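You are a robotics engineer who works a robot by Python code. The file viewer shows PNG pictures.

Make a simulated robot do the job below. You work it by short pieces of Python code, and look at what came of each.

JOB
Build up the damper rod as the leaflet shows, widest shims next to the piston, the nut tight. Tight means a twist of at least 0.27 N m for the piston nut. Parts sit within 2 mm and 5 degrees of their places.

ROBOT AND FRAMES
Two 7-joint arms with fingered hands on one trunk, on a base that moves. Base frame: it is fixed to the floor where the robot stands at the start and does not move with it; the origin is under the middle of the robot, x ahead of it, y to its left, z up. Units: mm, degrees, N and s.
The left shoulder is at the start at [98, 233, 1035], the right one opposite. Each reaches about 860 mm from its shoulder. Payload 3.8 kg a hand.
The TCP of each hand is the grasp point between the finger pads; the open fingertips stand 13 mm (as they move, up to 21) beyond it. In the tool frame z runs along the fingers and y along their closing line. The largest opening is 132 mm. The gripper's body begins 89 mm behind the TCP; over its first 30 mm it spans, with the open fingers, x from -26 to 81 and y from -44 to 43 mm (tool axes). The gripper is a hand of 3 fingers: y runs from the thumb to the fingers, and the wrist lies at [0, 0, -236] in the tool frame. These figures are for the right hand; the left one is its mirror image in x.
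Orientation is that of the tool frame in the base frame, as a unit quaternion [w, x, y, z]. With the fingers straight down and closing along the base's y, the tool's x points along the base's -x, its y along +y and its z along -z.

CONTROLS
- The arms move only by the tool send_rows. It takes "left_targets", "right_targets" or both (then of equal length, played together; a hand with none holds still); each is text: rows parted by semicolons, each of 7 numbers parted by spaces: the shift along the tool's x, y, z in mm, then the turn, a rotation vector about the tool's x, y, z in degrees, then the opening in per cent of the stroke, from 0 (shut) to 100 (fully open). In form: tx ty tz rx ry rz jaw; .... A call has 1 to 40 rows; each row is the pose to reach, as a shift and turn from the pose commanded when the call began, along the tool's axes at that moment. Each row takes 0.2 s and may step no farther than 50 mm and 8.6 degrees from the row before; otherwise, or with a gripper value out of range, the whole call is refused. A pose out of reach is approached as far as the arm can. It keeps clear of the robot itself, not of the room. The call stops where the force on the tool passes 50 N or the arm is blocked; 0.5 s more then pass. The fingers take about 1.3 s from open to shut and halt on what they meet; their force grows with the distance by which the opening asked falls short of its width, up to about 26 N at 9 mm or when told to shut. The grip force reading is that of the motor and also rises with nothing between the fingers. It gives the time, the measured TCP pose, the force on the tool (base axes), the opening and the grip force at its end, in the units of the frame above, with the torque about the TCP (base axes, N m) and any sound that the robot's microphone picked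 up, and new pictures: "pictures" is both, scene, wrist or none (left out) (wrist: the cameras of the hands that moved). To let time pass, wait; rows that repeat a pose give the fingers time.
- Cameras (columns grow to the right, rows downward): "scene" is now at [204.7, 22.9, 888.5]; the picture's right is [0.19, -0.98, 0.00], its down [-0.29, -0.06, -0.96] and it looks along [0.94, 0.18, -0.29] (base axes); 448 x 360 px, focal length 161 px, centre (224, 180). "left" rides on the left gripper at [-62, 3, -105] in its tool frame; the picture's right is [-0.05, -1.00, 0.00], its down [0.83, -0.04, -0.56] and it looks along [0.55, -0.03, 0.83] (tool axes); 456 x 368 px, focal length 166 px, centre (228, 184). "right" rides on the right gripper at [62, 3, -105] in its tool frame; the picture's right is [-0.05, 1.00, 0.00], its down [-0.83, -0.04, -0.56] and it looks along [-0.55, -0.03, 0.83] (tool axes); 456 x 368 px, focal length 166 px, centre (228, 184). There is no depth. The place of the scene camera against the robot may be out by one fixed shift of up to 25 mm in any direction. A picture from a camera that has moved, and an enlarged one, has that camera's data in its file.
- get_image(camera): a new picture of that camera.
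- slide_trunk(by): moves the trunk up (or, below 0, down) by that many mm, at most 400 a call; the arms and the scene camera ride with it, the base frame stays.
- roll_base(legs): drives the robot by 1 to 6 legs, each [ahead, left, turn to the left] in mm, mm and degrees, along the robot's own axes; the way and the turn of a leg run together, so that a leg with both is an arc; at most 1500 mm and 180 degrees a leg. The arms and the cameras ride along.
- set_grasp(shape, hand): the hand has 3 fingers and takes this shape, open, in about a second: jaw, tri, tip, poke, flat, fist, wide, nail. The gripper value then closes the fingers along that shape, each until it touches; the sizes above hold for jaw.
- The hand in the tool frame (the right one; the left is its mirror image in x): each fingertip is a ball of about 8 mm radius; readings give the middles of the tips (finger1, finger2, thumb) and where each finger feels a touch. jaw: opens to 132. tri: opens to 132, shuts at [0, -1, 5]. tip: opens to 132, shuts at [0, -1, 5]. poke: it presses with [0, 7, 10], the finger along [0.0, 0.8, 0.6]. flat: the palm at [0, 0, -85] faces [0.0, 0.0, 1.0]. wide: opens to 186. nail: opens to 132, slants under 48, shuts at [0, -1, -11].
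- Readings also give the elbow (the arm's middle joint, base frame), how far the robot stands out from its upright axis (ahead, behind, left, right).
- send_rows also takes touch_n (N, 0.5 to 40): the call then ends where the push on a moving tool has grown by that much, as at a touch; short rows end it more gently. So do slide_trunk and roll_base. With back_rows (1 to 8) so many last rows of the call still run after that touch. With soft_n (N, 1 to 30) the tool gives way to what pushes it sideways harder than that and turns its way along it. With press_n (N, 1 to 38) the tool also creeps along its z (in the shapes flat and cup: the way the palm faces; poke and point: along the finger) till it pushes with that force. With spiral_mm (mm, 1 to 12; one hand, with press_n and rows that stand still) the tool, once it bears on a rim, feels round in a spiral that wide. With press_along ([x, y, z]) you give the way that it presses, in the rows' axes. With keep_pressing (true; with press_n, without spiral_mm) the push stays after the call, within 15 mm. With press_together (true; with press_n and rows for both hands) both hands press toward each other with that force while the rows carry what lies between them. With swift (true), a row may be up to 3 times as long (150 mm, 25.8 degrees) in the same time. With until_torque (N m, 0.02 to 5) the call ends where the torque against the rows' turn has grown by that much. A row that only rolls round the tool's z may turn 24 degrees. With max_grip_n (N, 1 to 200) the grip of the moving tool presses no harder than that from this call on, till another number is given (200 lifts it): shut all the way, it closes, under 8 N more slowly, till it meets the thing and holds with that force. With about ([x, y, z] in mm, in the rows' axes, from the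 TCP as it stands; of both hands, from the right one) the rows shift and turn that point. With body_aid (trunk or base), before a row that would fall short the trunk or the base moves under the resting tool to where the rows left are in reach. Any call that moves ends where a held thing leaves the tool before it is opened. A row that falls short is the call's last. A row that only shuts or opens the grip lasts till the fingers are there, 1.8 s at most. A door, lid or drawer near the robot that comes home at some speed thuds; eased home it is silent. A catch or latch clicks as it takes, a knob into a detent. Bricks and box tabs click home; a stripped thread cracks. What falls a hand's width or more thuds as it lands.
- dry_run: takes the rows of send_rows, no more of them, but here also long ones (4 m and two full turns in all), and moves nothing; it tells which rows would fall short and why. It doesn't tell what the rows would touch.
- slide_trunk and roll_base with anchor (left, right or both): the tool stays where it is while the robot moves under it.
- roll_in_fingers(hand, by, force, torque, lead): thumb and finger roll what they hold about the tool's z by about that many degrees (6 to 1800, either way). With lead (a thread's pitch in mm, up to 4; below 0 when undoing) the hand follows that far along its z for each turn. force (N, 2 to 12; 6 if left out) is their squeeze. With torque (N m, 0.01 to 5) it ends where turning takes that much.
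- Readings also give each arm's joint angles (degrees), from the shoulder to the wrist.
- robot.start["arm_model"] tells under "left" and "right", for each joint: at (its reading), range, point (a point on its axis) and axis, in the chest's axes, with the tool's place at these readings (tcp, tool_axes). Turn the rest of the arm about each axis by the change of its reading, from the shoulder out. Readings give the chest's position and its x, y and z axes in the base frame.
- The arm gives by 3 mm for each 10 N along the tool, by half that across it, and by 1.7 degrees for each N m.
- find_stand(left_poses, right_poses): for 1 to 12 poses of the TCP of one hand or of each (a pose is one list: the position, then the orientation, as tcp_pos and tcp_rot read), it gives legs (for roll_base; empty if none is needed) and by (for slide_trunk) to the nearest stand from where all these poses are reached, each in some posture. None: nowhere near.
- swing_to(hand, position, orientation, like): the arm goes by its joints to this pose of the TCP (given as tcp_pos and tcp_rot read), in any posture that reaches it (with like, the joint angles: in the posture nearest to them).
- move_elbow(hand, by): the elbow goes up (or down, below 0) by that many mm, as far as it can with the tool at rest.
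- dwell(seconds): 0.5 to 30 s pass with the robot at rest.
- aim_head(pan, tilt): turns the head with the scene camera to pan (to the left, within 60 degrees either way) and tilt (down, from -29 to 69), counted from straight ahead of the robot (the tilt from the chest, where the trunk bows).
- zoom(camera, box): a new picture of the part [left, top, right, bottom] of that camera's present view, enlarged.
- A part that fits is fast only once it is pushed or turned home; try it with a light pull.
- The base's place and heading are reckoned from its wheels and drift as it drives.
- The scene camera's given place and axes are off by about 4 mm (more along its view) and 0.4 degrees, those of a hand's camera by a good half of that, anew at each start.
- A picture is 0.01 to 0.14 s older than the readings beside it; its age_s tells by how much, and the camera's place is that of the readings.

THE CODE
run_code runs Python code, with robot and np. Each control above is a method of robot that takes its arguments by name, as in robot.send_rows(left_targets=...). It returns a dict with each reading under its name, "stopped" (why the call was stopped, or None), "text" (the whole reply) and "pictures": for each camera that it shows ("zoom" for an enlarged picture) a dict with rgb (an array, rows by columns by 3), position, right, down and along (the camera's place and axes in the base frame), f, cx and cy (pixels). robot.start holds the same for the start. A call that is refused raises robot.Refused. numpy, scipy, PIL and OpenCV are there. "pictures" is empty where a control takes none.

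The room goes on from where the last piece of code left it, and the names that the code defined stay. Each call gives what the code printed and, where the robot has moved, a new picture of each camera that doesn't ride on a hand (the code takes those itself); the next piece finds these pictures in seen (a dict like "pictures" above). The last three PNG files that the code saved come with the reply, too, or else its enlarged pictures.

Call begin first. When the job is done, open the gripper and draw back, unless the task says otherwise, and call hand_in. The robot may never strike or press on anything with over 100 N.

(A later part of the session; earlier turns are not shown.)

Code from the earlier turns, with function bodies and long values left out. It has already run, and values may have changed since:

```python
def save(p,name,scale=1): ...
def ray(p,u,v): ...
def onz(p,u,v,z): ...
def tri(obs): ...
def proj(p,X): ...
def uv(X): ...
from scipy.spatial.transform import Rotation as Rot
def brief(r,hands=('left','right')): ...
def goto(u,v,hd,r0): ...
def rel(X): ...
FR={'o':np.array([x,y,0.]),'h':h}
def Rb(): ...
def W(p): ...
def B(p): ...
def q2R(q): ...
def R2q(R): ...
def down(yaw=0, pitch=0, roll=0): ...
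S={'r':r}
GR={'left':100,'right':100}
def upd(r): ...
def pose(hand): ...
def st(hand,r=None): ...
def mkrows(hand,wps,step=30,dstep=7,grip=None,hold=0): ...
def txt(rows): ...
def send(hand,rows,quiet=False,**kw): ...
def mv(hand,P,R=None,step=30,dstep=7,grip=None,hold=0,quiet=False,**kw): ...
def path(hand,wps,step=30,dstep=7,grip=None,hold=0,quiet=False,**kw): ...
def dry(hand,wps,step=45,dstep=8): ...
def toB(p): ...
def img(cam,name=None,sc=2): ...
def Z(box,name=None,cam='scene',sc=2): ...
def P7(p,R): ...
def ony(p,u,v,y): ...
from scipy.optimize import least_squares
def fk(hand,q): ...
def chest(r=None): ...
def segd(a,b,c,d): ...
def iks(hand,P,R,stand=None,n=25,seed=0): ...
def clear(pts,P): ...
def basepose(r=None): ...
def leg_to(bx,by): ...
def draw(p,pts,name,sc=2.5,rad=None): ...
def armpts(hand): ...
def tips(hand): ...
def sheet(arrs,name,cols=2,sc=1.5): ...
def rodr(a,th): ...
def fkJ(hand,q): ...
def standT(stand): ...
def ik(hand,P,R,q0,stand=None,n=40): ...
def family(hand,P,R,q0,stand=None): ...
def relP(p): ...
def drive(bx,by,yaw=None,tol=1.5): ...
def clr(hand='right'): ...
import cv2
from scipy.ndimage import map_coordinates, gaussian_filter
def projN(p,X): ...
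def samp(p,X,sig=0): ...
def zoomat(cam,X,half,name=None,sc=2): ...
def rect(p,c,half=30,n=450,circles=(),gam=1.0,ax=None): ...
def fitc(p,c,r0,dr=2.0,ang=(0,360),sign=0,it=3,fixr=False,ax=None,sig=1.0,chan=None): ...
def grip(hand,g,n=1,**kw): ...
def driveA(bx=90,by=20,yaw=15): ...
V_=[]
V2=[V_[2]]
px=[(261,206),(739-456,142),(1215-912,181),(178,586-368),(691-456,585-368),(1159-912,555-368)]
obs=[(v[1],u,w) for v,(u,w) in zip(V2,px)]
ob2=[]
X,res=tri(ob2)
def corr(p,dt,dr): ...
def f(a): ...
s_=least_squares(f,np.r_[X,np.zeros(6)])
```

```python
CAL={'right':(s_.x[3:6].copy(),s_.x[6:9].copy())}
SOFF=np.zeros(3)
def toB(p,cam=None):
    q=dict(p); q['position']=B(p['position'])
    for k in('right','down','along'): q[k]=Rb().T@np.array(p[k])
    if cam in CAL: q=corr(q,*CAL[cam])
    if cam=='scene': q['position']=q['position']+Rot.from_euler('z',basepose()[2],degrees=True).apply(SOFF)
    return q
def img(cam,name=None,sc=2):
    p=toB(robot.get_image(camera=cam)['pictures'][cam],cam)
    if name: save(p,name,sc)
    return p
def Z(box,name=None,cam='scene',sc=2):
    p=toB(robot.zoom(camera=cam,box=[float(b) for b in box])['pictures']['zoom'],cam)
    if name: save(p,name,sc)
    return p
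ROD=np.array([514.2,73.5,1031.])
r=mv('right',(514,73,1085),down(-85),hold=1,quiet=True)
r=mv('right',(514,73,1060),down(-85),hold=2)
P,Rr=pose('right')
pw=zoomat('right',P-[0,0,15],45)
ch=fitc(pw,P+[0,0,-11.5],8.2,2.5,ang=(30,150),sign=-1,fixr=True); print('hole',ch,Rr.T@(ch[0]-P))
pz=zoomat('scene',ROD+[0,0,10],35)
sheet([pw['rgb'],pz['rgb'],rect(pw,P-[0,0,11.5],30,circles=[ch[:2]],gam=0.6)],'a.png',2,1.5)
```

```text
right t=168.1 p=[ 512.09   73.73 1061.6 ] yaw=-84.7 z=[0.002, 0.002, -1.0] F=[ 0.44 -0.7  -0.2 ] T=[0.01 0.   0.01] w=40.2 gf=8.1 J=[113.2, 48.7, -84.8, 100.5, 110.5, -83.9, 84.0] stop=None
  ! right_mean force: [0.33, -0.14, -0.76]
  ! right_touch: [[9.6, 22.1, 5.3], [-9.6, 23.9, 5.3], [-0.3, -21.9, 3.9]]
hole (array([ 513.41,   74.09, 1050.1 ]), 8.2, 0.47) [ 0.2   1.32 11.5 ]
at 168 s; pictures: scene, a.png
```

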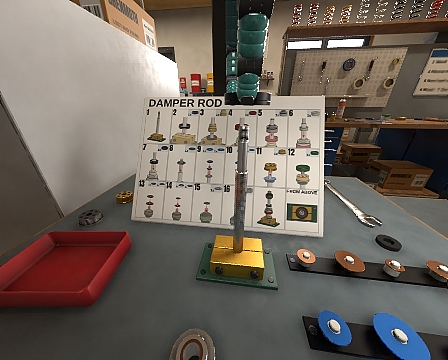

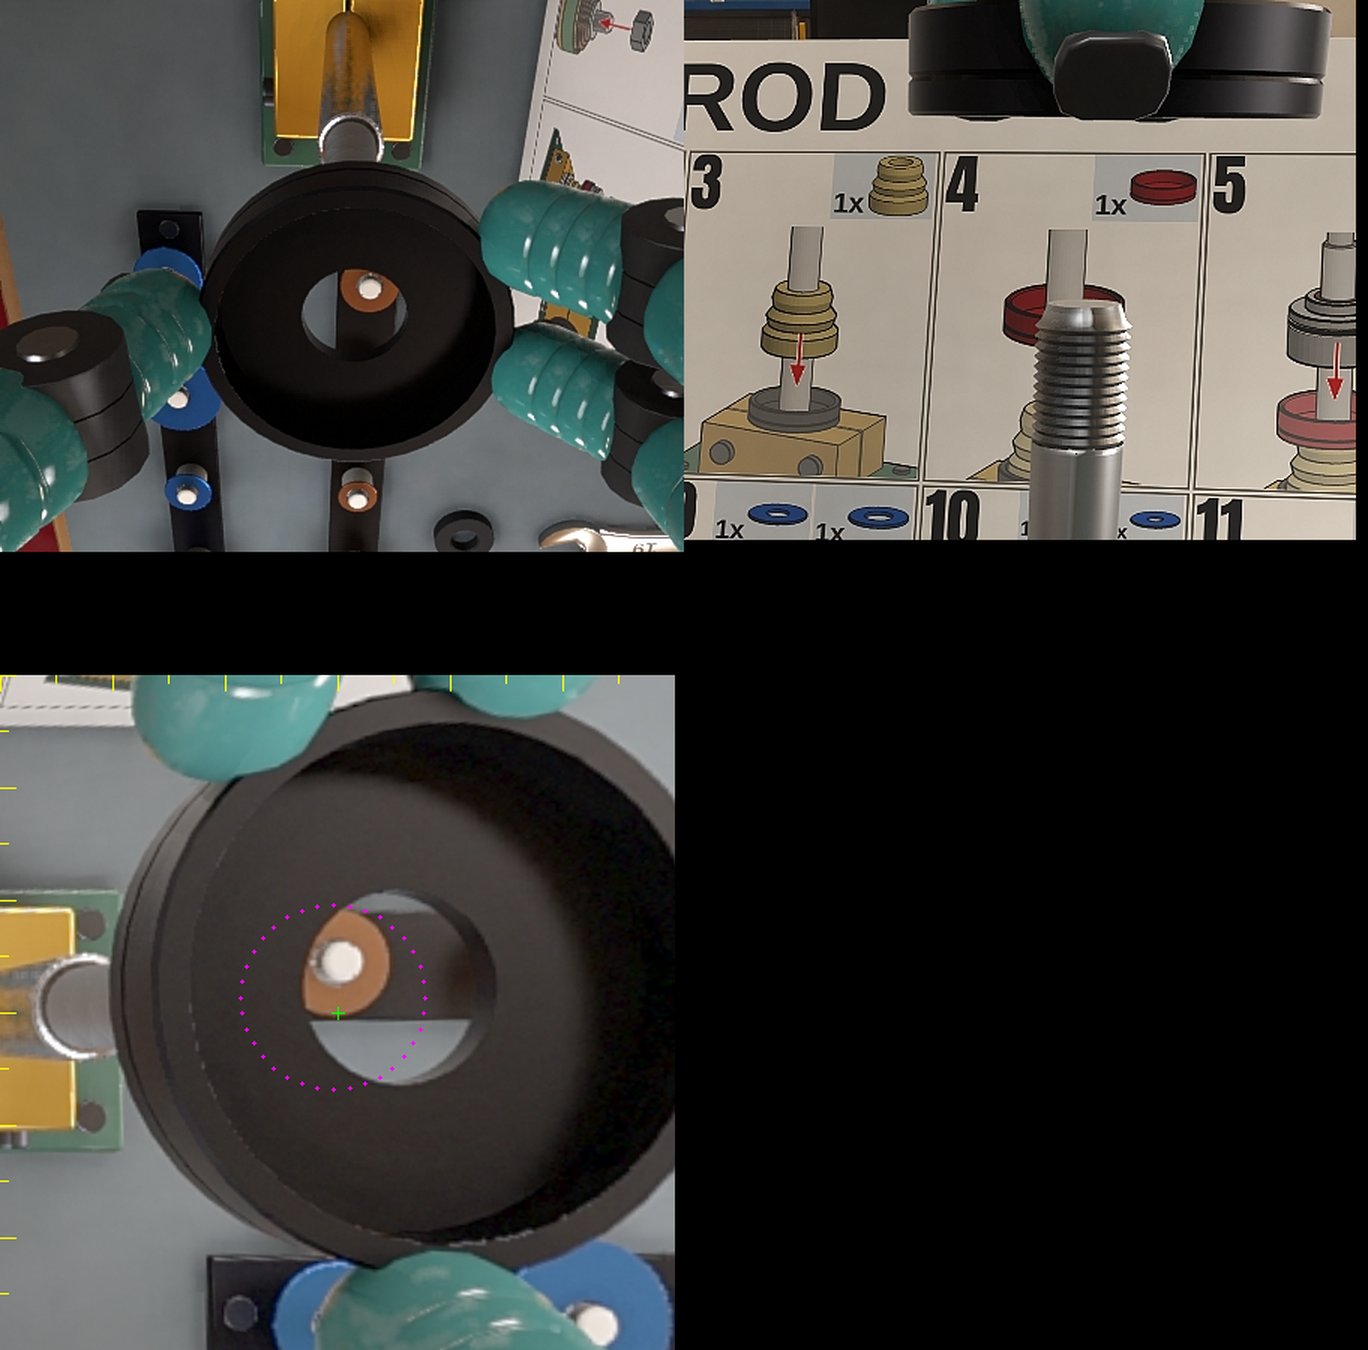

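```python
pzb=zoomat('scene',(514,73,815),75)
pzr=zoomat('scene',(514,73,1005),40)
sheet([pzb['rgb'],pzr['rgb']],'a.png',2,1.5)
FRs=[(V2[1][1],33,211),(V2[2][1],308,67),(V2[3][1],106,55)]
BRs=[(V2[1][1],123,358),(V2[2][1],343,253)]
print(tri([(corr(p_,*CAL['right']),u,w) for p_,u,w in FRs]),tri([(corr(p_,*CAL['right']),u,w) for p_,u,w in BRs]))
```

```text
(array([487.16,  21.08, 812.13]), array([1.27, 0.54, 1.73])) (array([538.36,  23.24, 819.1 ]), array([0.07, 0.07]))
at 168 s; pictures: a.png
```

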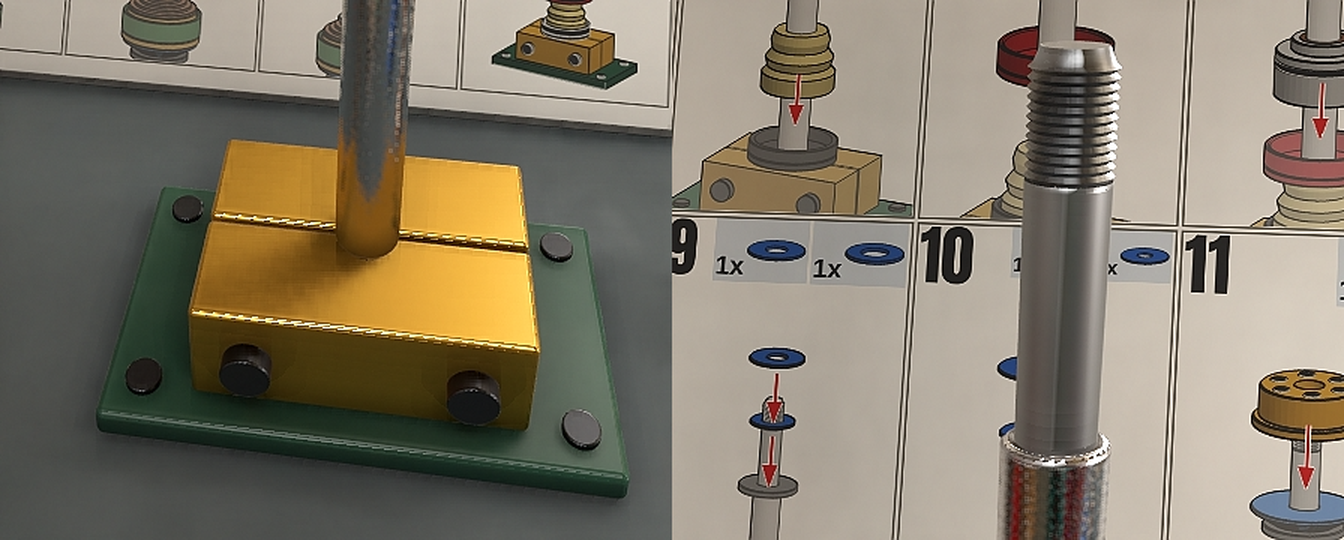

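```python
k=1/1.5
sobs={'tip':(pzr,(1077-672)*k,47*k),'FL':(pzb,143*k,374*k),'FR':(pzb,581*k,428*k),'BL':(pzb,187*k,208*k),'BR':(pzb,556*k,246*k)}
wobs=[('tip',i,u,w) for i,(p_,u,w) in enumerate(ob2)]+[('FR',1,33,211),('FR',2,308,67),('FR',3,106,55),('BR',1,123,358),('BR',2,343,253),('BL',1,390,158),('FL',5,196,15)]
def model(a):
    rod=a[:3]; zs,al,bb,ya=a[3:7]; Rz=Rot.from_euler('z',ya,degrees=True)
    M={'tip':rod}
    for n,(sx,sy) in dict(FL=(-1,1),FR=(-1,-1),BL=(1,1),BR=(1,-1)).items(): M[n]=Rz.apply([sx*al,sy*bb,0])+[rod[0],rod[1],zs]
    return M
def f(a):
    M=model(a); out=[]
    for n,i,u,w in wobs:
        q=corr(V2[i][1],a[7:10],a[10:13]); q=corr(q,a[19+6*i:22+6*i],a[22+6*i:25+6*i]); o,d=ray(q,u,w); out+=list(np.cross(M[n]-o,d)/(0.1 if n=='tip' else 0.3))
    for n,(p_,u,w) in sobs.items():
        q=corr(p_,np.zeros(3),a[16:19]); o,d=ray(q,u,w); out+=list(np.cross(M[n]-o-a[13:16],d)/0.25)
    out+=[(a[3]-809.5)/1.0]
    pr_=np.tile([0.4,0.4,0.4,0.12,0.12,0.12],6)
    return np.r_[out,a[7:10]/3,a[10:13]/0.25,a[13:16]/20,a[16:19]/0.4,a[19:]/pr_]
s_=least_squares(f,np.r_[ROD,810,25,50,0,np.zeros(12+36)]); a=s_.x
print('rod',a[:3],'plate',a[3:7],'wrist',a[7:13],'scene',a[13:19],'cost',s_.cost); print(a[19:].reshape(6,6))
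```

```text
rod [ 514.2    73.56 1027.02] plate [809.93  25.98  52.04   0.23] wrist [ 0.17  0.29  4.7  -0.2  -0.02  0.12] scene [ 15.61  10.07 -11.64   0.02   0.25  -0.02] cost 11.079887943018603
[[ 0.03 -0.43 -0.15  0.14 -0.01  0.05]
 [ 0.36  0.43  0.08 -0.04 -0.03 -0.05]
 [-0.14  0.02 -0.03 -0.04  0.   -0.03]
 [-0.07  0.35  0.27 -0.07 -0.03  0.  ]
 [-0.09  0.07  0.   -0.02 -0.02 -0.02]
 [-0.09 -0.43 -0.08 -0.02  0.08  0.07]]
at 168 s; pictures: none, as the robot has not moved
```

```python
CAL={'right':(a[7:10].copy(),a[10:13].copy()),'scene':(np.zeros(3),a[16:19].copy())}
SOFF=Rot.from_euler('z',-basepose()[2],degrees=True).apply(a[13:16])
ROD=a[:3].copy()
def vrect(p,c,half=25,n=450,marks=(),gam=1):
    d=np.array(c)-p['position']; d[2]=0; d/=np.linalg.norm(d); el=np.array([-d[1],d[0],0])
    a_=rect(p,np.array(c,float),half,n,gam=gam,ax=(np.array([0,0,1.]),el)); k_=n/(2*half)
    for s0,z0,z1 in marks:
        for zz in np.arange(z0,z1,1.0): cv2.circle(a_,(int(n/2-s0*k_),int(n/2-(zz-c[2])*k_)),0,(255,0,255),-1)
    return a_,el
def edges(p,c,r_,z0,z1,dr=2.5,s0=0):
    d=np.array(c)-p['position']; d[2]=0; d/=np.linalg.norm(d); el=np.array([-d[1],d[0],0])
    ss=np.arange(-r_-dr-3+s0,r_+dr+3+s0,0.05); zs=np.arange(z0,z1,0.25)
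    X=np.array([c[0],c[1],0])+ss[None,:,None]*el+zs[:,None,None]*np.array([0,0,1.])
    v=np.sqrt(samp(p,X,0.7)+4); g=np.linalg.norm(np.gradient(gaussian_filter(v,(0,2,0)),axis=1),axis=2); g=np.median(g,0)
    out=[]
    for sg in (-1,1):
        m=np.abs(ss-s0-sg*r_)<dr; out.append(ss[m][g[m].argmax()])
    return round((out[0]+out[1])/2,2),round((out[1]-out[0])/2,2),el
def fine(hand,P,R,tol=0.45,n=5,verbose=True):
    for i in range(n):
        e=np.array(P)-pose(hand)[0]
        if np.linalg.norm(e[:2])<tol and abs(e[2])<1.0: break
        mv(hand,P,R,hold=2,quiet=True)
        if verbose: print('  fine',np.array(P)-pose(hand)[0])
P,Rr=pose('right')
pw=zoomat('right',P-[0,0,15],45)
ch=fitc(pw,P+Rr@[-2.3,2,11.5],8.5,1.2,ang=(30,150),sign=1); print('hole',ch,Rr.T@(ch[0]-P))
cr=fitc(pw,P+Rr@[-2.3,2,1],21,1.5,ang=(20,160)); print('rim',cr,Rr.T@(cr[0]-P))
pz=zoomat('scene',ROD+[0,0,8],40)
print('scene rod',edges(pz,ROD,6,995,1005),'cup',edges(pz,ROD,24,P[2]-9,P[2]-3,s0=-2))
print('wrist rod',edges(pw,ROD,8,900,960))
sheet([vrect(pz,ROD+[0,0,8],30)[0],rect(pw,P-[0,0,11.5],30,circles=[ch[:2]],gam=0.6),vrect(pw,ROD-[0,0,70],30)[0]],'a.png',3,1)
```

```text
hole (array([ 514.33,   68.27, 1050.1 ]), np.float64(11.21), 0.72) [-5.67  1.7  11.49]
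rim (array([ 514.3 ,   72.13, 1060.6 ]), np.float64(20.42), 1.0) [-1.8   2.05  1.  ]
scene rod (np.float64(0.13), np.float64(5.88), array([-0.01,  1.  ,  0.  ])) cup (np.float64(-1.82), np.float64(23.98), array([-0.01,  1.  ,  0.  ]))
wrist rod (np.float64(0.03), np.float64(7.88), array([1.  , 0.07, 0.  ]))
at 168 s; pictures: a.png
```

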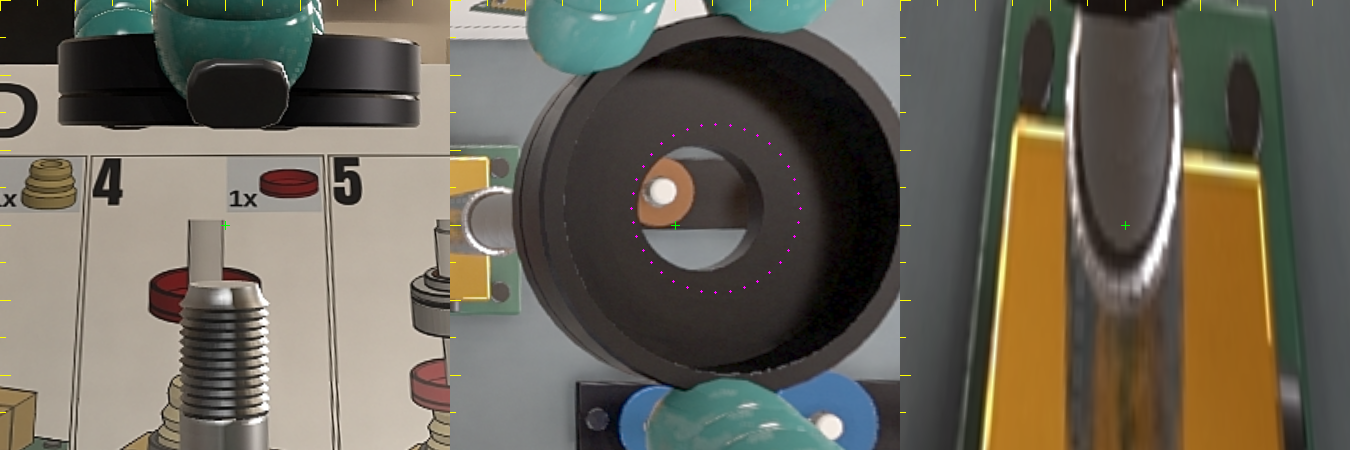

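```python
off=np.array([-1.9,2.1,0])
Rt=down(-85)
T=lambda z: np.r_[(ROD-Rt@off)[:2],z]
r=mv('right',T(1044),Rt,hold=2,quiet=True); print(T(1044)-pose('right')[0])
fine('right',T(1044),Rt)
def chk(Rp,zlo,zhi,rim=None,name='a.png',zr=(990,1003),rr=6):
    P,Rr=pose('right')
    pz=zoomat('scene',np.r_[ROD[:2],P[2]-22],40)
    e0=edges(pz,ROD,rr,*zr); e1=edges(pz,ROD,Rp,P[2]-zlo,P[2]-zhi,dr=2.5)
    print('scene: rod',e0[:2],'part',e1[:2],'-> dy',round(e1[0]-e0[0],2))
    pw=zoomat('right',P-[0,0,15],45); ci=[]; dx=None
    e2=edges(pw,ROD,8,*ZW)
    if rim:
        cr=fitc(pw,P+Rr@[off[0],off[1],rim[1]],rim[0],rim[2] if len(rim)>2 else 1.5,ang=rim[3] if len(rim)>3 else (20,160)); ci=[cr[:2]]
        dx=(cr[0]-ROD)@e2[2]-e2[0]
        print('wrist: rod',e2[:2],'part',cr,'tool',Rr.T@(cr[0]-P),'-> dx',round(dx,2))
    sheet([vrect(pz,np.r_[ROD[:2],P[2]-15],30)[0],rect(pw,np.r_[ROD[:2],P[2]-(rim[1] if rim else 5)],30,circles=ci,gam=0.7)],name,2,1.2)
    return dx,e1[0]-e0[0]
ZW=(900,960)
chk(24,9,3,(20.4,1))
r=upd(robot.set_grasp(shape='poke',hand='left')); print(r['left_fingertips'],r['left_grip_width']); img('left','l.png',1.5)
```

```text
[-0.28 -0.61  0.4 ]
  fine [ 0.01  1.07 -0.9 ]
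  fine [-0.88 -1.65  1.2 ]
  fine [ 0.23  0.72 -0.9 ]
  fine [0.36 0.97 1.  ]
  fine [-1.42 -0.67 -0.2 ]
scene: rod (np.float64(-0.1), np.float64(5.9)) part (np.float64(0.08), np.float64(23.83)) -> dy 0.18
wrist: rod (np.float64(1.25), np.float64(7.7)) part (array([ 516.22,   73.9 , 1043.21]), np.float64(20.51), 1.0) tool [-2.27  2.67  1.  ] -> dx 0.78
[[-12.4, 15.0, -17.7], [12.2, 14.9, -18.1], [-0.3, 28.4, -14.0]] 0.0
at 174 s; pictures: scene, a.png, l.png
```

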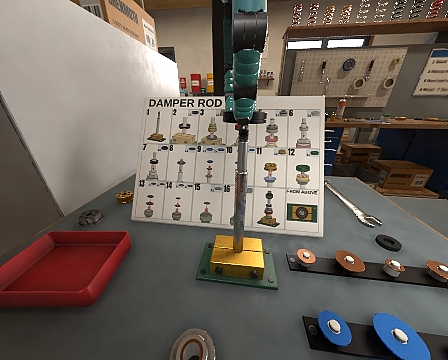

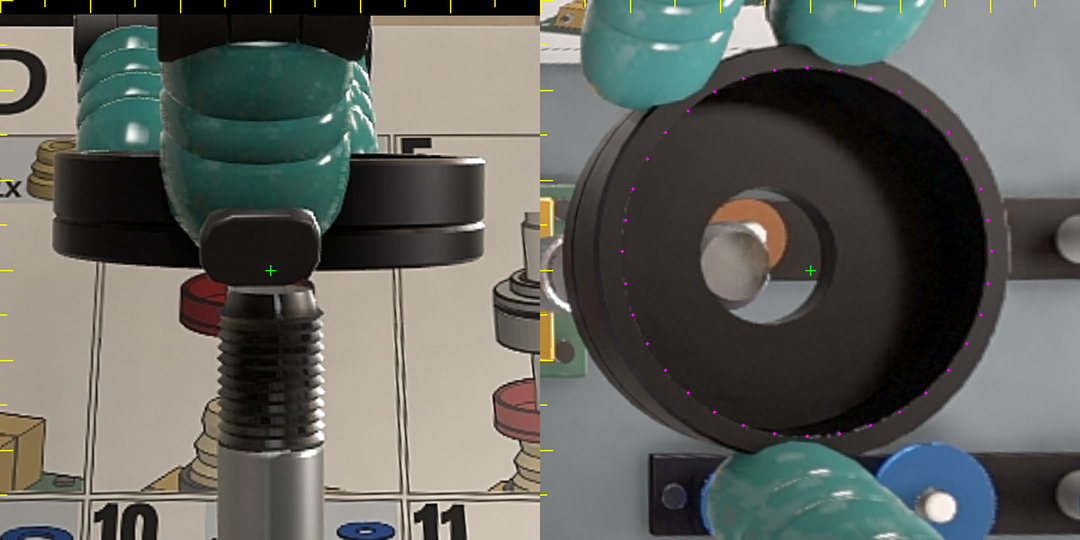

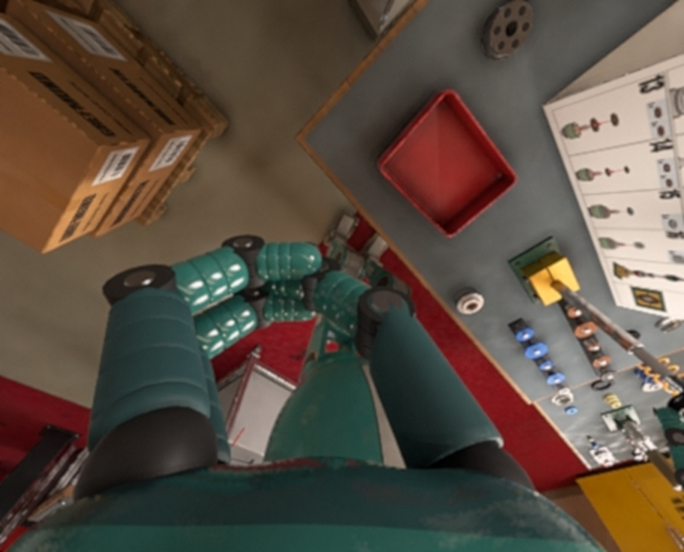

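```python
r=upd(robot.set_grasp(shape='jaw',hand='left')); print(r['left_fingertips'],r['left_grip_width']); GR['left']=100
CMD={}
def sync(hand): CMD[hand]=pose(hand)
sync('left'); CMD['right']=(pose('right')[0]-[1.0,0,0],Rt)
def mkrows(hand,wps,step=30,dstep=7,grip=None,hold=0):
    p0,Rr=CMD[hand]; rows=[]; pp_,Rp=p0,Rr
    g=GR[hand] if grip is None else grip
    for P,Rt in wps:
        P=np.array(P,float); Rt=Rp if Rt is None else Rt
        rv=Rot.from_matrix(Rp.T@Rt).as_rotvec()
        n=int(max(1,np.ceil(np.linalg.norm(P-pp_)/step-1e-6),np.ceil(np.degrees(np.linalg.norm(rv))/dstep)))
        for i in range(1,n+1):
            Pi=pp_+(P-pp_)*i/n; Ri=Rp@Rot.from_rotvec(rv*i/n).as_matrix()
            rows.append(list(Rr.T@(Pi-p0))+list(np.degrees(Rot.from_matrix(Rr.T@Ri).as_rotvec()))+[g])
        pp_,Rp=P,Rt
    rows+= [rows[-1]]*hold
    return rows
def st(hand,r=None):
    r=r or S['r']; p=B(r[hand+'_tcp_pos']); R=Rb().T@q2R(r[hand+'_tcp_rot'])
    yaw=np.degrees(np.arctan2(-R[0,1],R[1,1])); mf=r.get(hand+'_mean force')
    print(f"{hand} t={r['time']} p={np.round(p,1)} cmd-p={np.round(CMD[hand][0]-p,1)} yaw={yaw:.1f} z={np.round(R[:2,2],3).tolist()} F={np.round(Rb().T@np.array(r[hand+'_force'] if mf is None else mf),1)}{'m' if mf else ''} w={r[hand+'_grip_width']} gf={r[hand+'_finger_force']} touch={r.get(hand+'_touch')}")
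    known=('time','left_','right_','trunk travel','robot x','stands out','chest ','head pan','left joints allow','right joints allow')
    for l in r['text'].split('\n'):
        if not l.startswith(known): print('  !',l)
def send(hand,rows,quiet=False,**kw):
    p0,Rr=CMD[hand]
    r=upd(robot.send_rows(**{hand+'_targets':txt(rows)},**kw)); GR[hand]=rows[-1][6]
    last=np.array(rows[-1]); Pn=p0+Rr@last[:3]; Rn=Rr@Rot.from_rotvec(np.radians(last[3:6])).as_matrix()
    pm,Rm=pose(hand)
    if r['stopped'] or 'short' in r['text']:
        d=Pn-p0; L=np.linalg.norm(d); straight=np.abs(last[3:6]).max()<1.0
        Pl=p0+d*((pm-p0)@d)/L**2 if L>1e-6 else p0
        CMD[hand]=(Pl,Rn) if straight and np.linalg.norm(Pl-pm)<3.5 else (pm,Rm)
    elif any(k_ in kw for k_ in('soft_n','spiral_mm')): CMD[hand]=(pm,Rm)
    elif 'press_n' in kw: CMD[hand]=(np.r_[Pn[:2],pm[2]],Rn)
    else: CMD[hand]=(Pn,Rn)
    if not quiet or r['stopped'] or 'sound' in r['text'] or 'short' in r['text']: st(hand,r)
    return r
def nudge(hand,d,**kw): return mv(hand,CMD[hand][0]+np.array(d,float),**kw)
def toz(hand,z,**kw): return mv(hand,np.r_[CMD[hand][0][:2],z],**kw)
r=nudge('right',(-0.7,-0.2,0),hold=1)
r=toz('right',995,step=5,touch_n=3,hold=2)
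ZW=(870,930)
if not r['stopped']: chk(24,9,3,(20.4,1),zr=(930,960),rr=8)
```

```text
[[-12.0, 68.4, 7.3], [11.7, 68.5, 6.5], [-0.2, -68.3, 7.0]] 130.1
right t=175.6 p=[ 513.3   75.4 1044.1] cmd-p=[-1.6  0.4  0.2] yaw=-85.1 z=[0.001, -0.006] F=[ 0.5 -0.  -0.8] w=40.6 gf=7.9 touch=[[9.3, 22.2, 5.1], [-10.4, 25.6, 4.9], [0.1, -22.0, 3.5]]
right t=178.2 p=[513.   75.7 995.6] cmd-p=[-1.3  0.1 -0.6] yaw=-85.1 z=[0.001, -0.006] F=[-0.1 -0.4 -0.1]m w=40.3 gf=8.1 touch=[[9.5, 22.5, 5.1], [-9.9, 25.3, 5.4], [0.0, -22.4, 3.6]]
scene: rod (np.float64(-0.12), np.float64(6.78)) part (np.float64(0.05), np.float64(24.05)) -> dy 0.17
wrist: rod (np.float64(0.15), np.float64(7.6)) part (array([514.  ,  75.14, 994.61]), np.float64(20.5), 0.98) tool [-0.66  0.94  0.99] -> dx -0.24
at 178 s; pictures: scene, a.png
```

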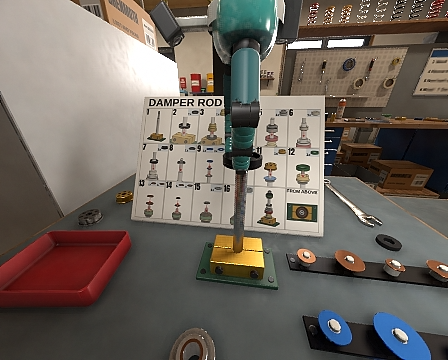

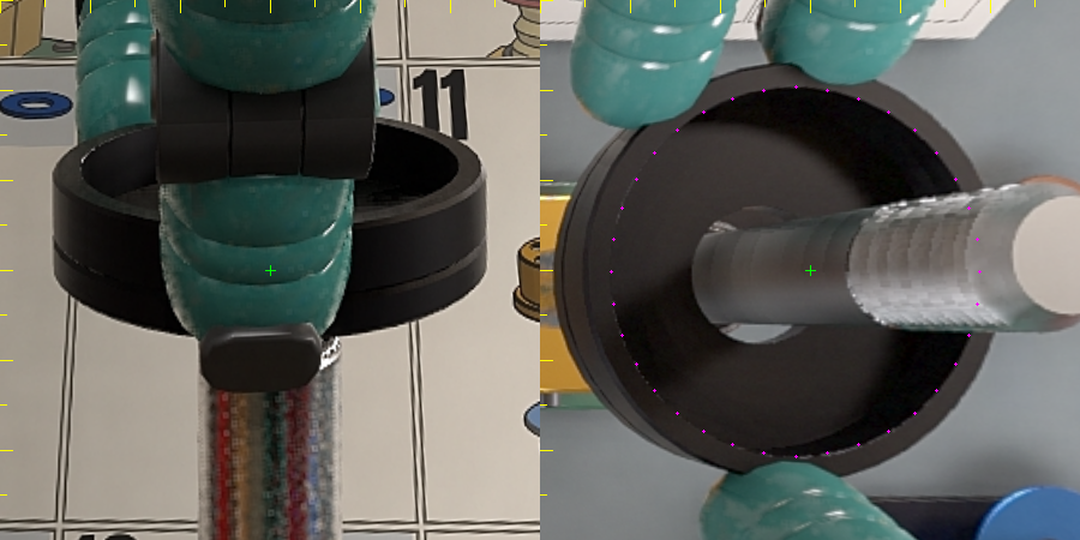

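```python
r=toz('right',975,step=2,touch_n=3,hold=1)
if not r['stopped']: r=toz('right',950,step=4,touch_n=3,hold=2)
RL=down(90,0,-60)
tg=[((470,300,980),down(80,0,-40)),((501,170,900),RL)]
rr=dry('left',tg+[((501,73.5,900),RL),((501,73.5,850),RL)])
if 'every row is in reach' in rr['text']:
    r=path('left',tg,grip=36)
    img('left','l.png',2)
```

```text
right t=180.8 p=[511.7  75.3 975.3] cmd-p=[ 0.1  0.5 -0.3] yaw=-85.1 z=[0.001, -0.006] F=[1.8 0.3 0.3] w=40.3 gf=8.2 touch=[[9.6, 22.2, 5.2], [-10.4, 24.7, 4.8], [0.4, -21.5, 4.6]]
right t=182.7 p=[512.   75.7 950.2] cmd-p=[-0.2  0.1 -0.2] yaw=-85.1 z=[0.001, -0.006] F=[ 0.4  0.8 -0.2]m w=40.3 gf=8.6 touch=[[9.0, 21.7, 4.8], [-9.9, 24.7, 4.9], [-0.4, -21.9, 4.1]]
every row is in reach
left fingertips at the last pose, as now bent (base frame): [[1629.0, 531.0, 837.0], [1618.0, 535.0, 858.0], [1578.0, 392.0, 848.0]]
left t=186.0 p=[503.8 168.4 901.2] cmd-p=[-2.8  1.6 -1.2] yaw=90.1 z=[0.001, -0.865] F=[0.2 0.4 0.1] w=46.6 gf=0.1 touch=None
at 186 s; pictures: scene, l.png
```

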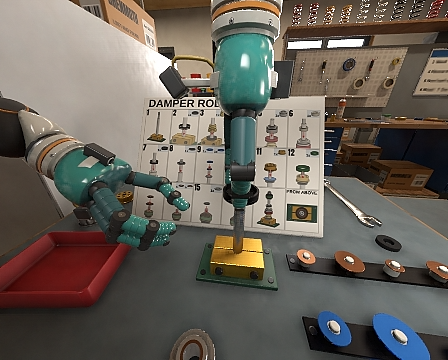

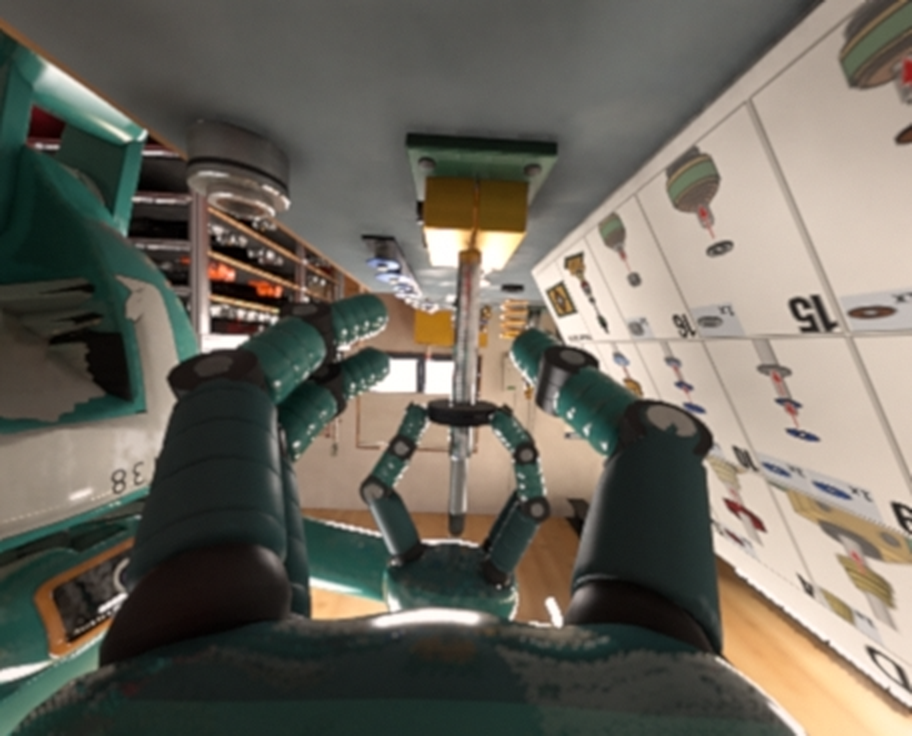

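```python
r=mv('left',(500,110,900),RL,hold=1,quiet=True)
r=mv('left',(500,77,900),RL,step=5,touch_n=2.5,hold=2)
print(tips('left'))
a1=zoomat('left',(514,73,915),70); a2=zoomat('scene',(514,73,900),70)
sheet([a1['rgb'],a2['rgb']],'a.png',2,1.5)
```

```text
left t=189.0 p=[501.7  76.5 899.1] cmd-p=[-1.7  0.5  0.9] yaw=90.3 z=[0.005, -0.865] F=[-0.2  0.2  0.2]m w=46.6 gf=0.0 touch=None
[[470.8   78.   886.26]
 [470.84  66.49 906.29]
 [534.52  73.42 897.23]]
at 189 s; pictures: scene, a.png
```

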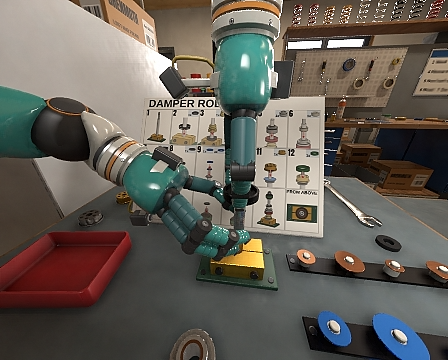

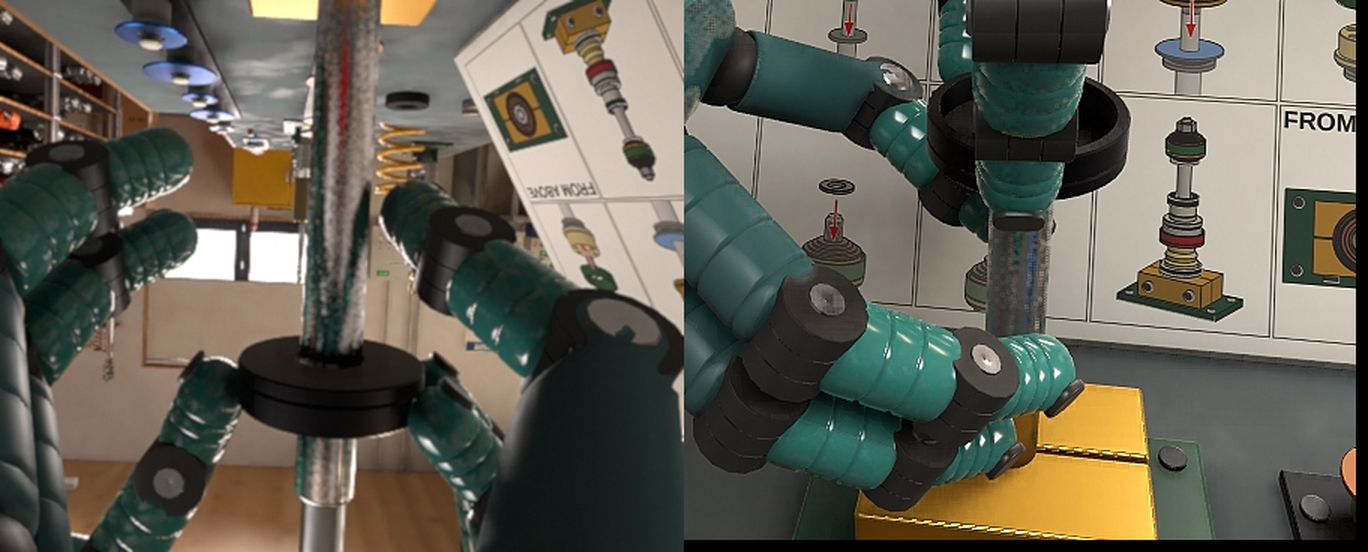

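```python
r=nudge('left',(-1.5,0,6),hold=1,touch_n=2.5)
r=grip('right',40,3)
r=toz('right',1060,step=20)
r=toz('left',856,step=5,touch_n=2.5,hold=1)
a1=zoomat('left',(514,73,860),70); a2=zoomat('scene',(514,73,860),70)
sheet([a1['rgb'],a2['rgb']],'a.png',2,1.5)
```

```text
left t=189.7 p=[500.6  77.9 905.9] cmd-p=[-2.1 -0.9  0.1] yaw=90.3 z=[0.005, -0.865] F=[-0.2  0.3 -0.1] w=46.6 gf=0.0 touch=None
right t=191.5 p=[512.   75.5 950.2] cmd-p=[-0.3  0.3 -0.2] yaw=-85.1 z=[0.001, -0.006] F=[0.1 0.3 0. ]m w=52.0 gf=0.0 touch=None
right t=193.1 p=[ 512.5   76.1 1060.7] cmd-p=[-0.7 -0.3 -0.7] yaw=-85.1 z=[0.001, -0.006] F=[-0.1 -0.1 -0.3] w=52.0 gf=0.1 touch=None
left t=195.5 p=[498.9  77.8 855.7] cmd-p=[-0.4 -0.8  0.3] yaw=90.1 z=[0.001, -0.866] F=[ 1.2  0.6 -0.9] w=47.0 gf=0.0 touch=None
at 196 s; pictures: scene, a.png
```

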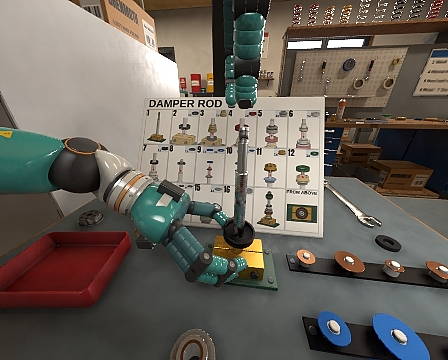

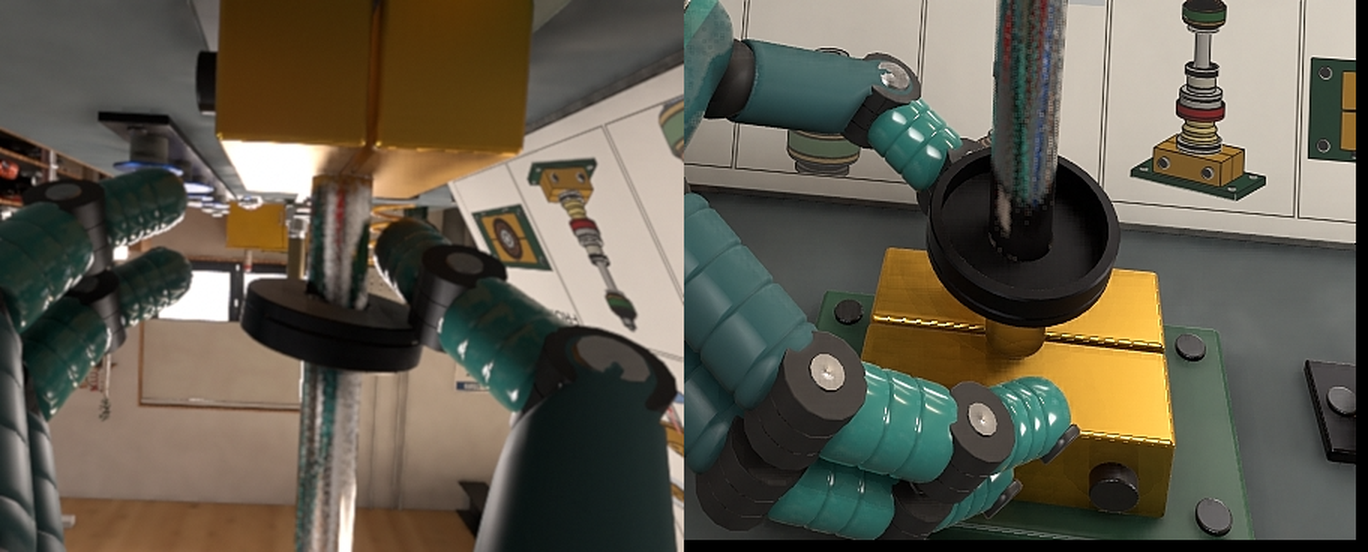

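```python
r=toz('left',851,step=3,touch_n=2.5,hold=1)
r=grip('left',62,2)
r=mv('left',(499,150,875),RL,step=15)
r=path('left',[((490,220,930),RL),((440,330,1030),down(80,0,-35))])
a2=zoomat('scene',(514,73,845),50)
sheet([a2['rgb'],vrect(a2,(514.2,73.5,845),40)[0]],'a.png',2,1.4)
```

```text
left t=196.3 p=[500.2  76.8 851.7] cmd-p=[-1.7  0.2 -0.7] yaw=90.2 z=[0.002, -0.864] F=[-0.5 -0.6  1. ] w=47.0 gf=0.0 touch=None
left t=197.4 p=[500.1  76.8 851.4] cmd-p=[-1.6  0.2 -0.4] yaw=90.3 z=[0.003, -0.864] F=[-0.1 -0.   0.3]m w=81.5 gf=0.0 touch=None
left t=199.1 p=[499.7 150.4 877.7] cmd-p=[-0.7 -0.4 -2.7] yaw=90.1 z=[0.001, -0.864] F=[-0.7 -0.2  0.2] w=81.5 gf=0.0 touch=None
left t=201.4 p=[ 439.7  330.1 1032.5] cmd-p=[ 0.3 -0.1 -2.5] yaw=81.9 z=[0.005, -0.57] F=[0.6 0.1 0.7] w=81.6 gf=0.0 touch=None
at 201 s; pictures: scene, a.png
```

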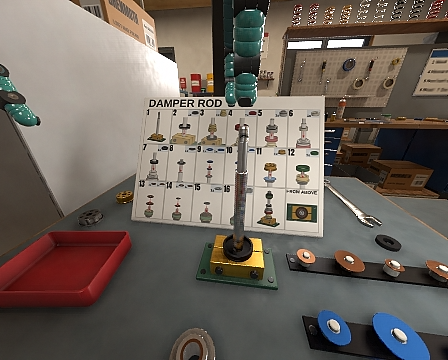

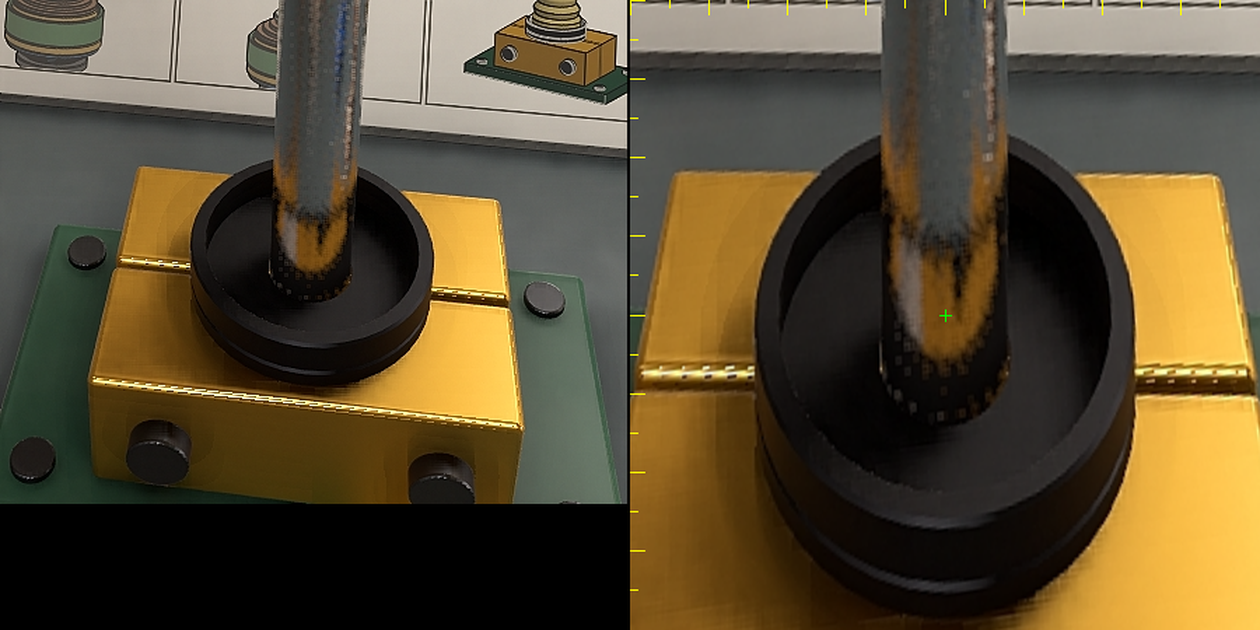

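```python
r=mv('right',(520,-40,1150),down(10),quiet=True)
def go(bx,by,yaw):
    b=basepose()
    if bx>b[0]:
        if abs(yaw-b[2])>1.5: upd(robot.roll_base(legs=[[0,0,float(yaw-b[2])]]))
        if bx>150: upd(robot.roll_base(legs=[leg_to(bx-30,by)]))
        r=upd(robot.roll_base(legs=[leg_to(bx,by)]))
    else:
        r=upd(robot.roll_base(legs=[leg_to(bx,by)])); b=basepose()
        if abs(yaw-b[2])>1.5: r=upd(robot.roll_base(legs=[[0,0,float(yaw-b[2])]]))
    print('base',basepose(),r['stopped'],r['trunk travel left (down, up)'])
    for l in r['text'].split('\n'):
        if 'bump' in l or 'cut' in l or 'sound' in l: print('  !',l)
    r=upd(robot.dwell(seconds=0.5))
    for hd in('left','right'): sync(hd)
    return r
r=go(175,-60,55)
r=upd(robot.aim_head(pan=-45,tilt=25))
st('right');st('left')
rr=robot.get_image(camera='right'); print(rr.keys())
p0=robot.start['pictures']['right']; Rs=q2R(robot.start['right_tcp_rot'])
print(Rs.T@(np.array(p0['position'])-robot.start['right_tcp_pos']),[Rs.T@np.array(p0[k]) for k in('right','down','along')])
r=mv('right',(514+40,73+45,1100),down(50),hold=2)
pw=zoomat('right',ROD,25); pz=zoomat('scene',ROD-[0,0,25],45)
sheet([rect(pw,ROD,15),vrect(pz,ROD-[0,0,20],35)[0]],'a.png',2,1.2)
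```

```text
base [174.48 -58.43  54.8 ] None [-478.0, 4.0]
right t=212.2 p=[ 545.   170.6 1148.8] cmd-p=[-0.2 -0.1  0.1] yaw=49.0 z=[0.003, -0.005] F=[0.4 0.3 0.2] w=52.0 gf=0.0 touch=None
left t=212.2 p=[ 248.7  408.5 1031.5] cmd-p=[-0.1 -0.   0.1] yaw=121.2 z=[0.364, -0.438] F=[-0.2 -0.2 -0.4] w=81.6 gf=0.0 touch=None
dict_keys(['stopped', 'text', 'taken', 'pictures'])
[  60.99    3.1  -103.42] [array([-0.05,  1.  ,  0.  ]), array([-0.83, -0.04, -0.56]), array([-0.56, -0.03,  0.83])]
right t=213.4 p=[ 555.8  117.3 1101.9] cmd-p=[-1.8  0.7 -1.9] yaw=50.0 z=[-0.005, -0.003] F=[ 0.1 -0.1 -0.4]m w=52.0 gf=0.0 touch=None
at 213 s; pictures: scene, a.png
```

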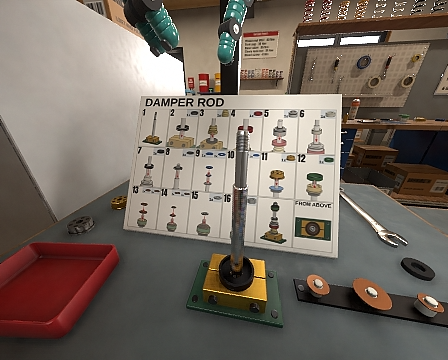

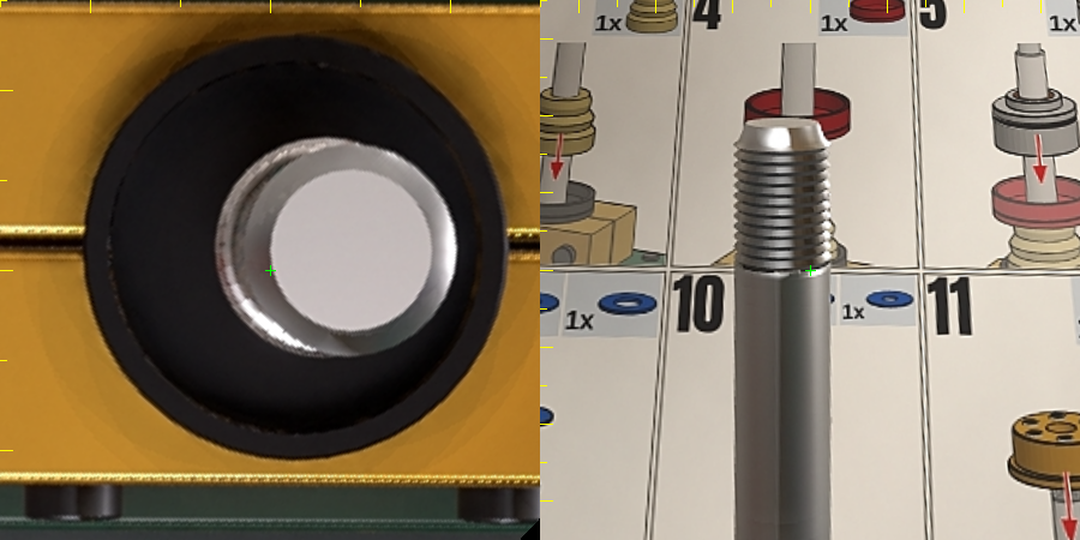

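```python
SOFFB=np.array([15.61,10.07,-11.64])
def toB(p,cam=None):
    q=dict(p); q['position']=B(p['position'])
    for k in('right','down','along'): q[k]=Rb().T@np.array(p[k])
    q['raw']=(q['position'].copy(),np.array([q['right'],q['down'],q['along']]).T)
    if cam in CAL: q=corr(q,*CAL[cam])
    if cam=='scene': q['position']=q['position']+SOFFB
    return q
def hough(p,c,r_,span=8,res=0.15,sign=0):
    half=span+r_+2; n=int(2*half/res); g=(np.arange(n)+0.5)*res-half
    X=np.array(c,float)+g[:,None,None]*np.array([1.,0,0])+g[None,:,None]*np.array([0,1.,0])
    v=gaussian_filter(np.sqrt(samp(p,X,0.7)+4),(1.5,1.5,0)); gx,gy=np.gradient(v,axis=(0,1))
    sc=np.zeros((n,n))
    for th in np.radians(np.arange(0,360,6)):
        e=np.linalg.norm(gx*np.cos(th)+gy*np.sin(th),axis=2); e=np.minimum(e,0.25)
        sc+=np.roll(e,(-int(round(r_*np.cos(th)/res)),-int(round(r_*np.sin(th)/res))),(0,1))
    m=(np.abs(g)[:,None]<span)&(np.abs(g)[None,:]<span); sc[~m]=0
    i,j=np.unravel_index(sc.argmax(),sc.shape); return X[i,j]
def shiftframe(d):
    d=np.array([d[0],d[1],0.]); FR['o']=FR['o']+Rb()@d
    for hd in CMD: CMD[hd]=(CMD[hd][0]-d,CMD[hd][1])
def reloc(show=None):
    pw=zoomat('right',ROD,25); c=fitc(pw,hough(pw,ROD,4.45,10),4.45,0.5)
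    print('rod tip',c,'shift',c[0]-ROD)
    a_=rect(pw,ROD,15,circles=[c[:2]])
    if abs(c[1]-4.45)<0.2 and c[2]>0.6: shiftframe(c[0]-ROD)
    else: print('NOT APPLIED')
    pz=zoomat('scene',ROD-[0,0,25],45); print('scene rod',edges(pz,ROD,6,985,1003,dr=3)[:2])
    return a_
reloc()
r=upd(robot.dwell(seconds=0.5)); p_=img('right'); P,Rr=pose('right'); print(Rr.T@(p_['raw'][0]-P),np.round(Rr.T@p_['raw'][1],4).tolist())
r=mv('right',(600,60,1160),down(55),quiet=True)
r=mv('right',(873,-58,1140),down(55),grip=50); clr()
r=upd(robot.dwell(seconds=0.5)); p_=img('right'); P,Rr=pose('right'); print(Rr.T@(p_['raw'][0]-P),np.round(Rr.T@p_['raw'][1],4).tolist())
r=toz('right',1000,quiet=True); clr()
r=toz('right',900,hold=1); clr()
r=upd(robot.dwell(seconds=0.5)); p_=img('right'); P,Rr=pose('right'); print(Rr.T@(p_['raw'][0]-P),np.round(Rr.T@p_['raw'][1],4).tolist())
pw=zoomat('right',(873,-60,820),45)
sheet([pw['rgb'],rect(pw,(873,-60,835),30)],'a.png',2,1.3)
```

```text
rod tip (array([ 515.27,   69.06, 1027.02]), np.float64(4.49), 0.98) shift [ 1.07 -4.5   0.  ]
scene rod (np.float64(0.0), np.float64(5.85))
[  61.55    3.57 -104.56] [[-0.0533, -0.8283, -0.5578], [0.9985, -0.0448, -0.0288], [-0.0011, -0.5584, 0.8295]]
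right t=217.7 p=[ 874.2  -57.3 1140.9] cmd-p=[-1.2 -0.7 -0.9] yaw=55.1 z=[0.0, 0.0] F=[ 0.6 -0.5  0. ] w=65.4 gf=0.0 touch=None
 elbow [ 677. -266. 1291.] clear fore 263 upper 268 hand 144 trunk [-478.0, 4.0]
[  60.55    3.54 -104.77] [[-0.0514, -0.8324, -0.5518], [0.9986, -0.0424, -0.029], [0.0007, -0.5525, 0.8335]]
 elbow [ 680. -284. 1267.] clear fore 190 upper 261 hand 129 trunk [-478.0, 4.0]
right t=220.8 p=[874.9 -58.3 900.9] cmd-p=[-1.9  0.3 -0.9] yaw=55.0 z=[0.002, 0.002] F=[-0.2  0.3 -0.5] w=65.4 gf=0.1 touch=None
 elbow [ 689. -270. 1240.] clear fore 124 upper 233 hand 129 trunk [-478.0, 4.0]
[  62.05    4.03 -105.27] [[-0.0503, -0.8297, -0.5558], [0.9987, -0.041, -0.0291], [0.0014, -0.5566, 0.8307]]
at 221 s; pictures: scene, a.png
```

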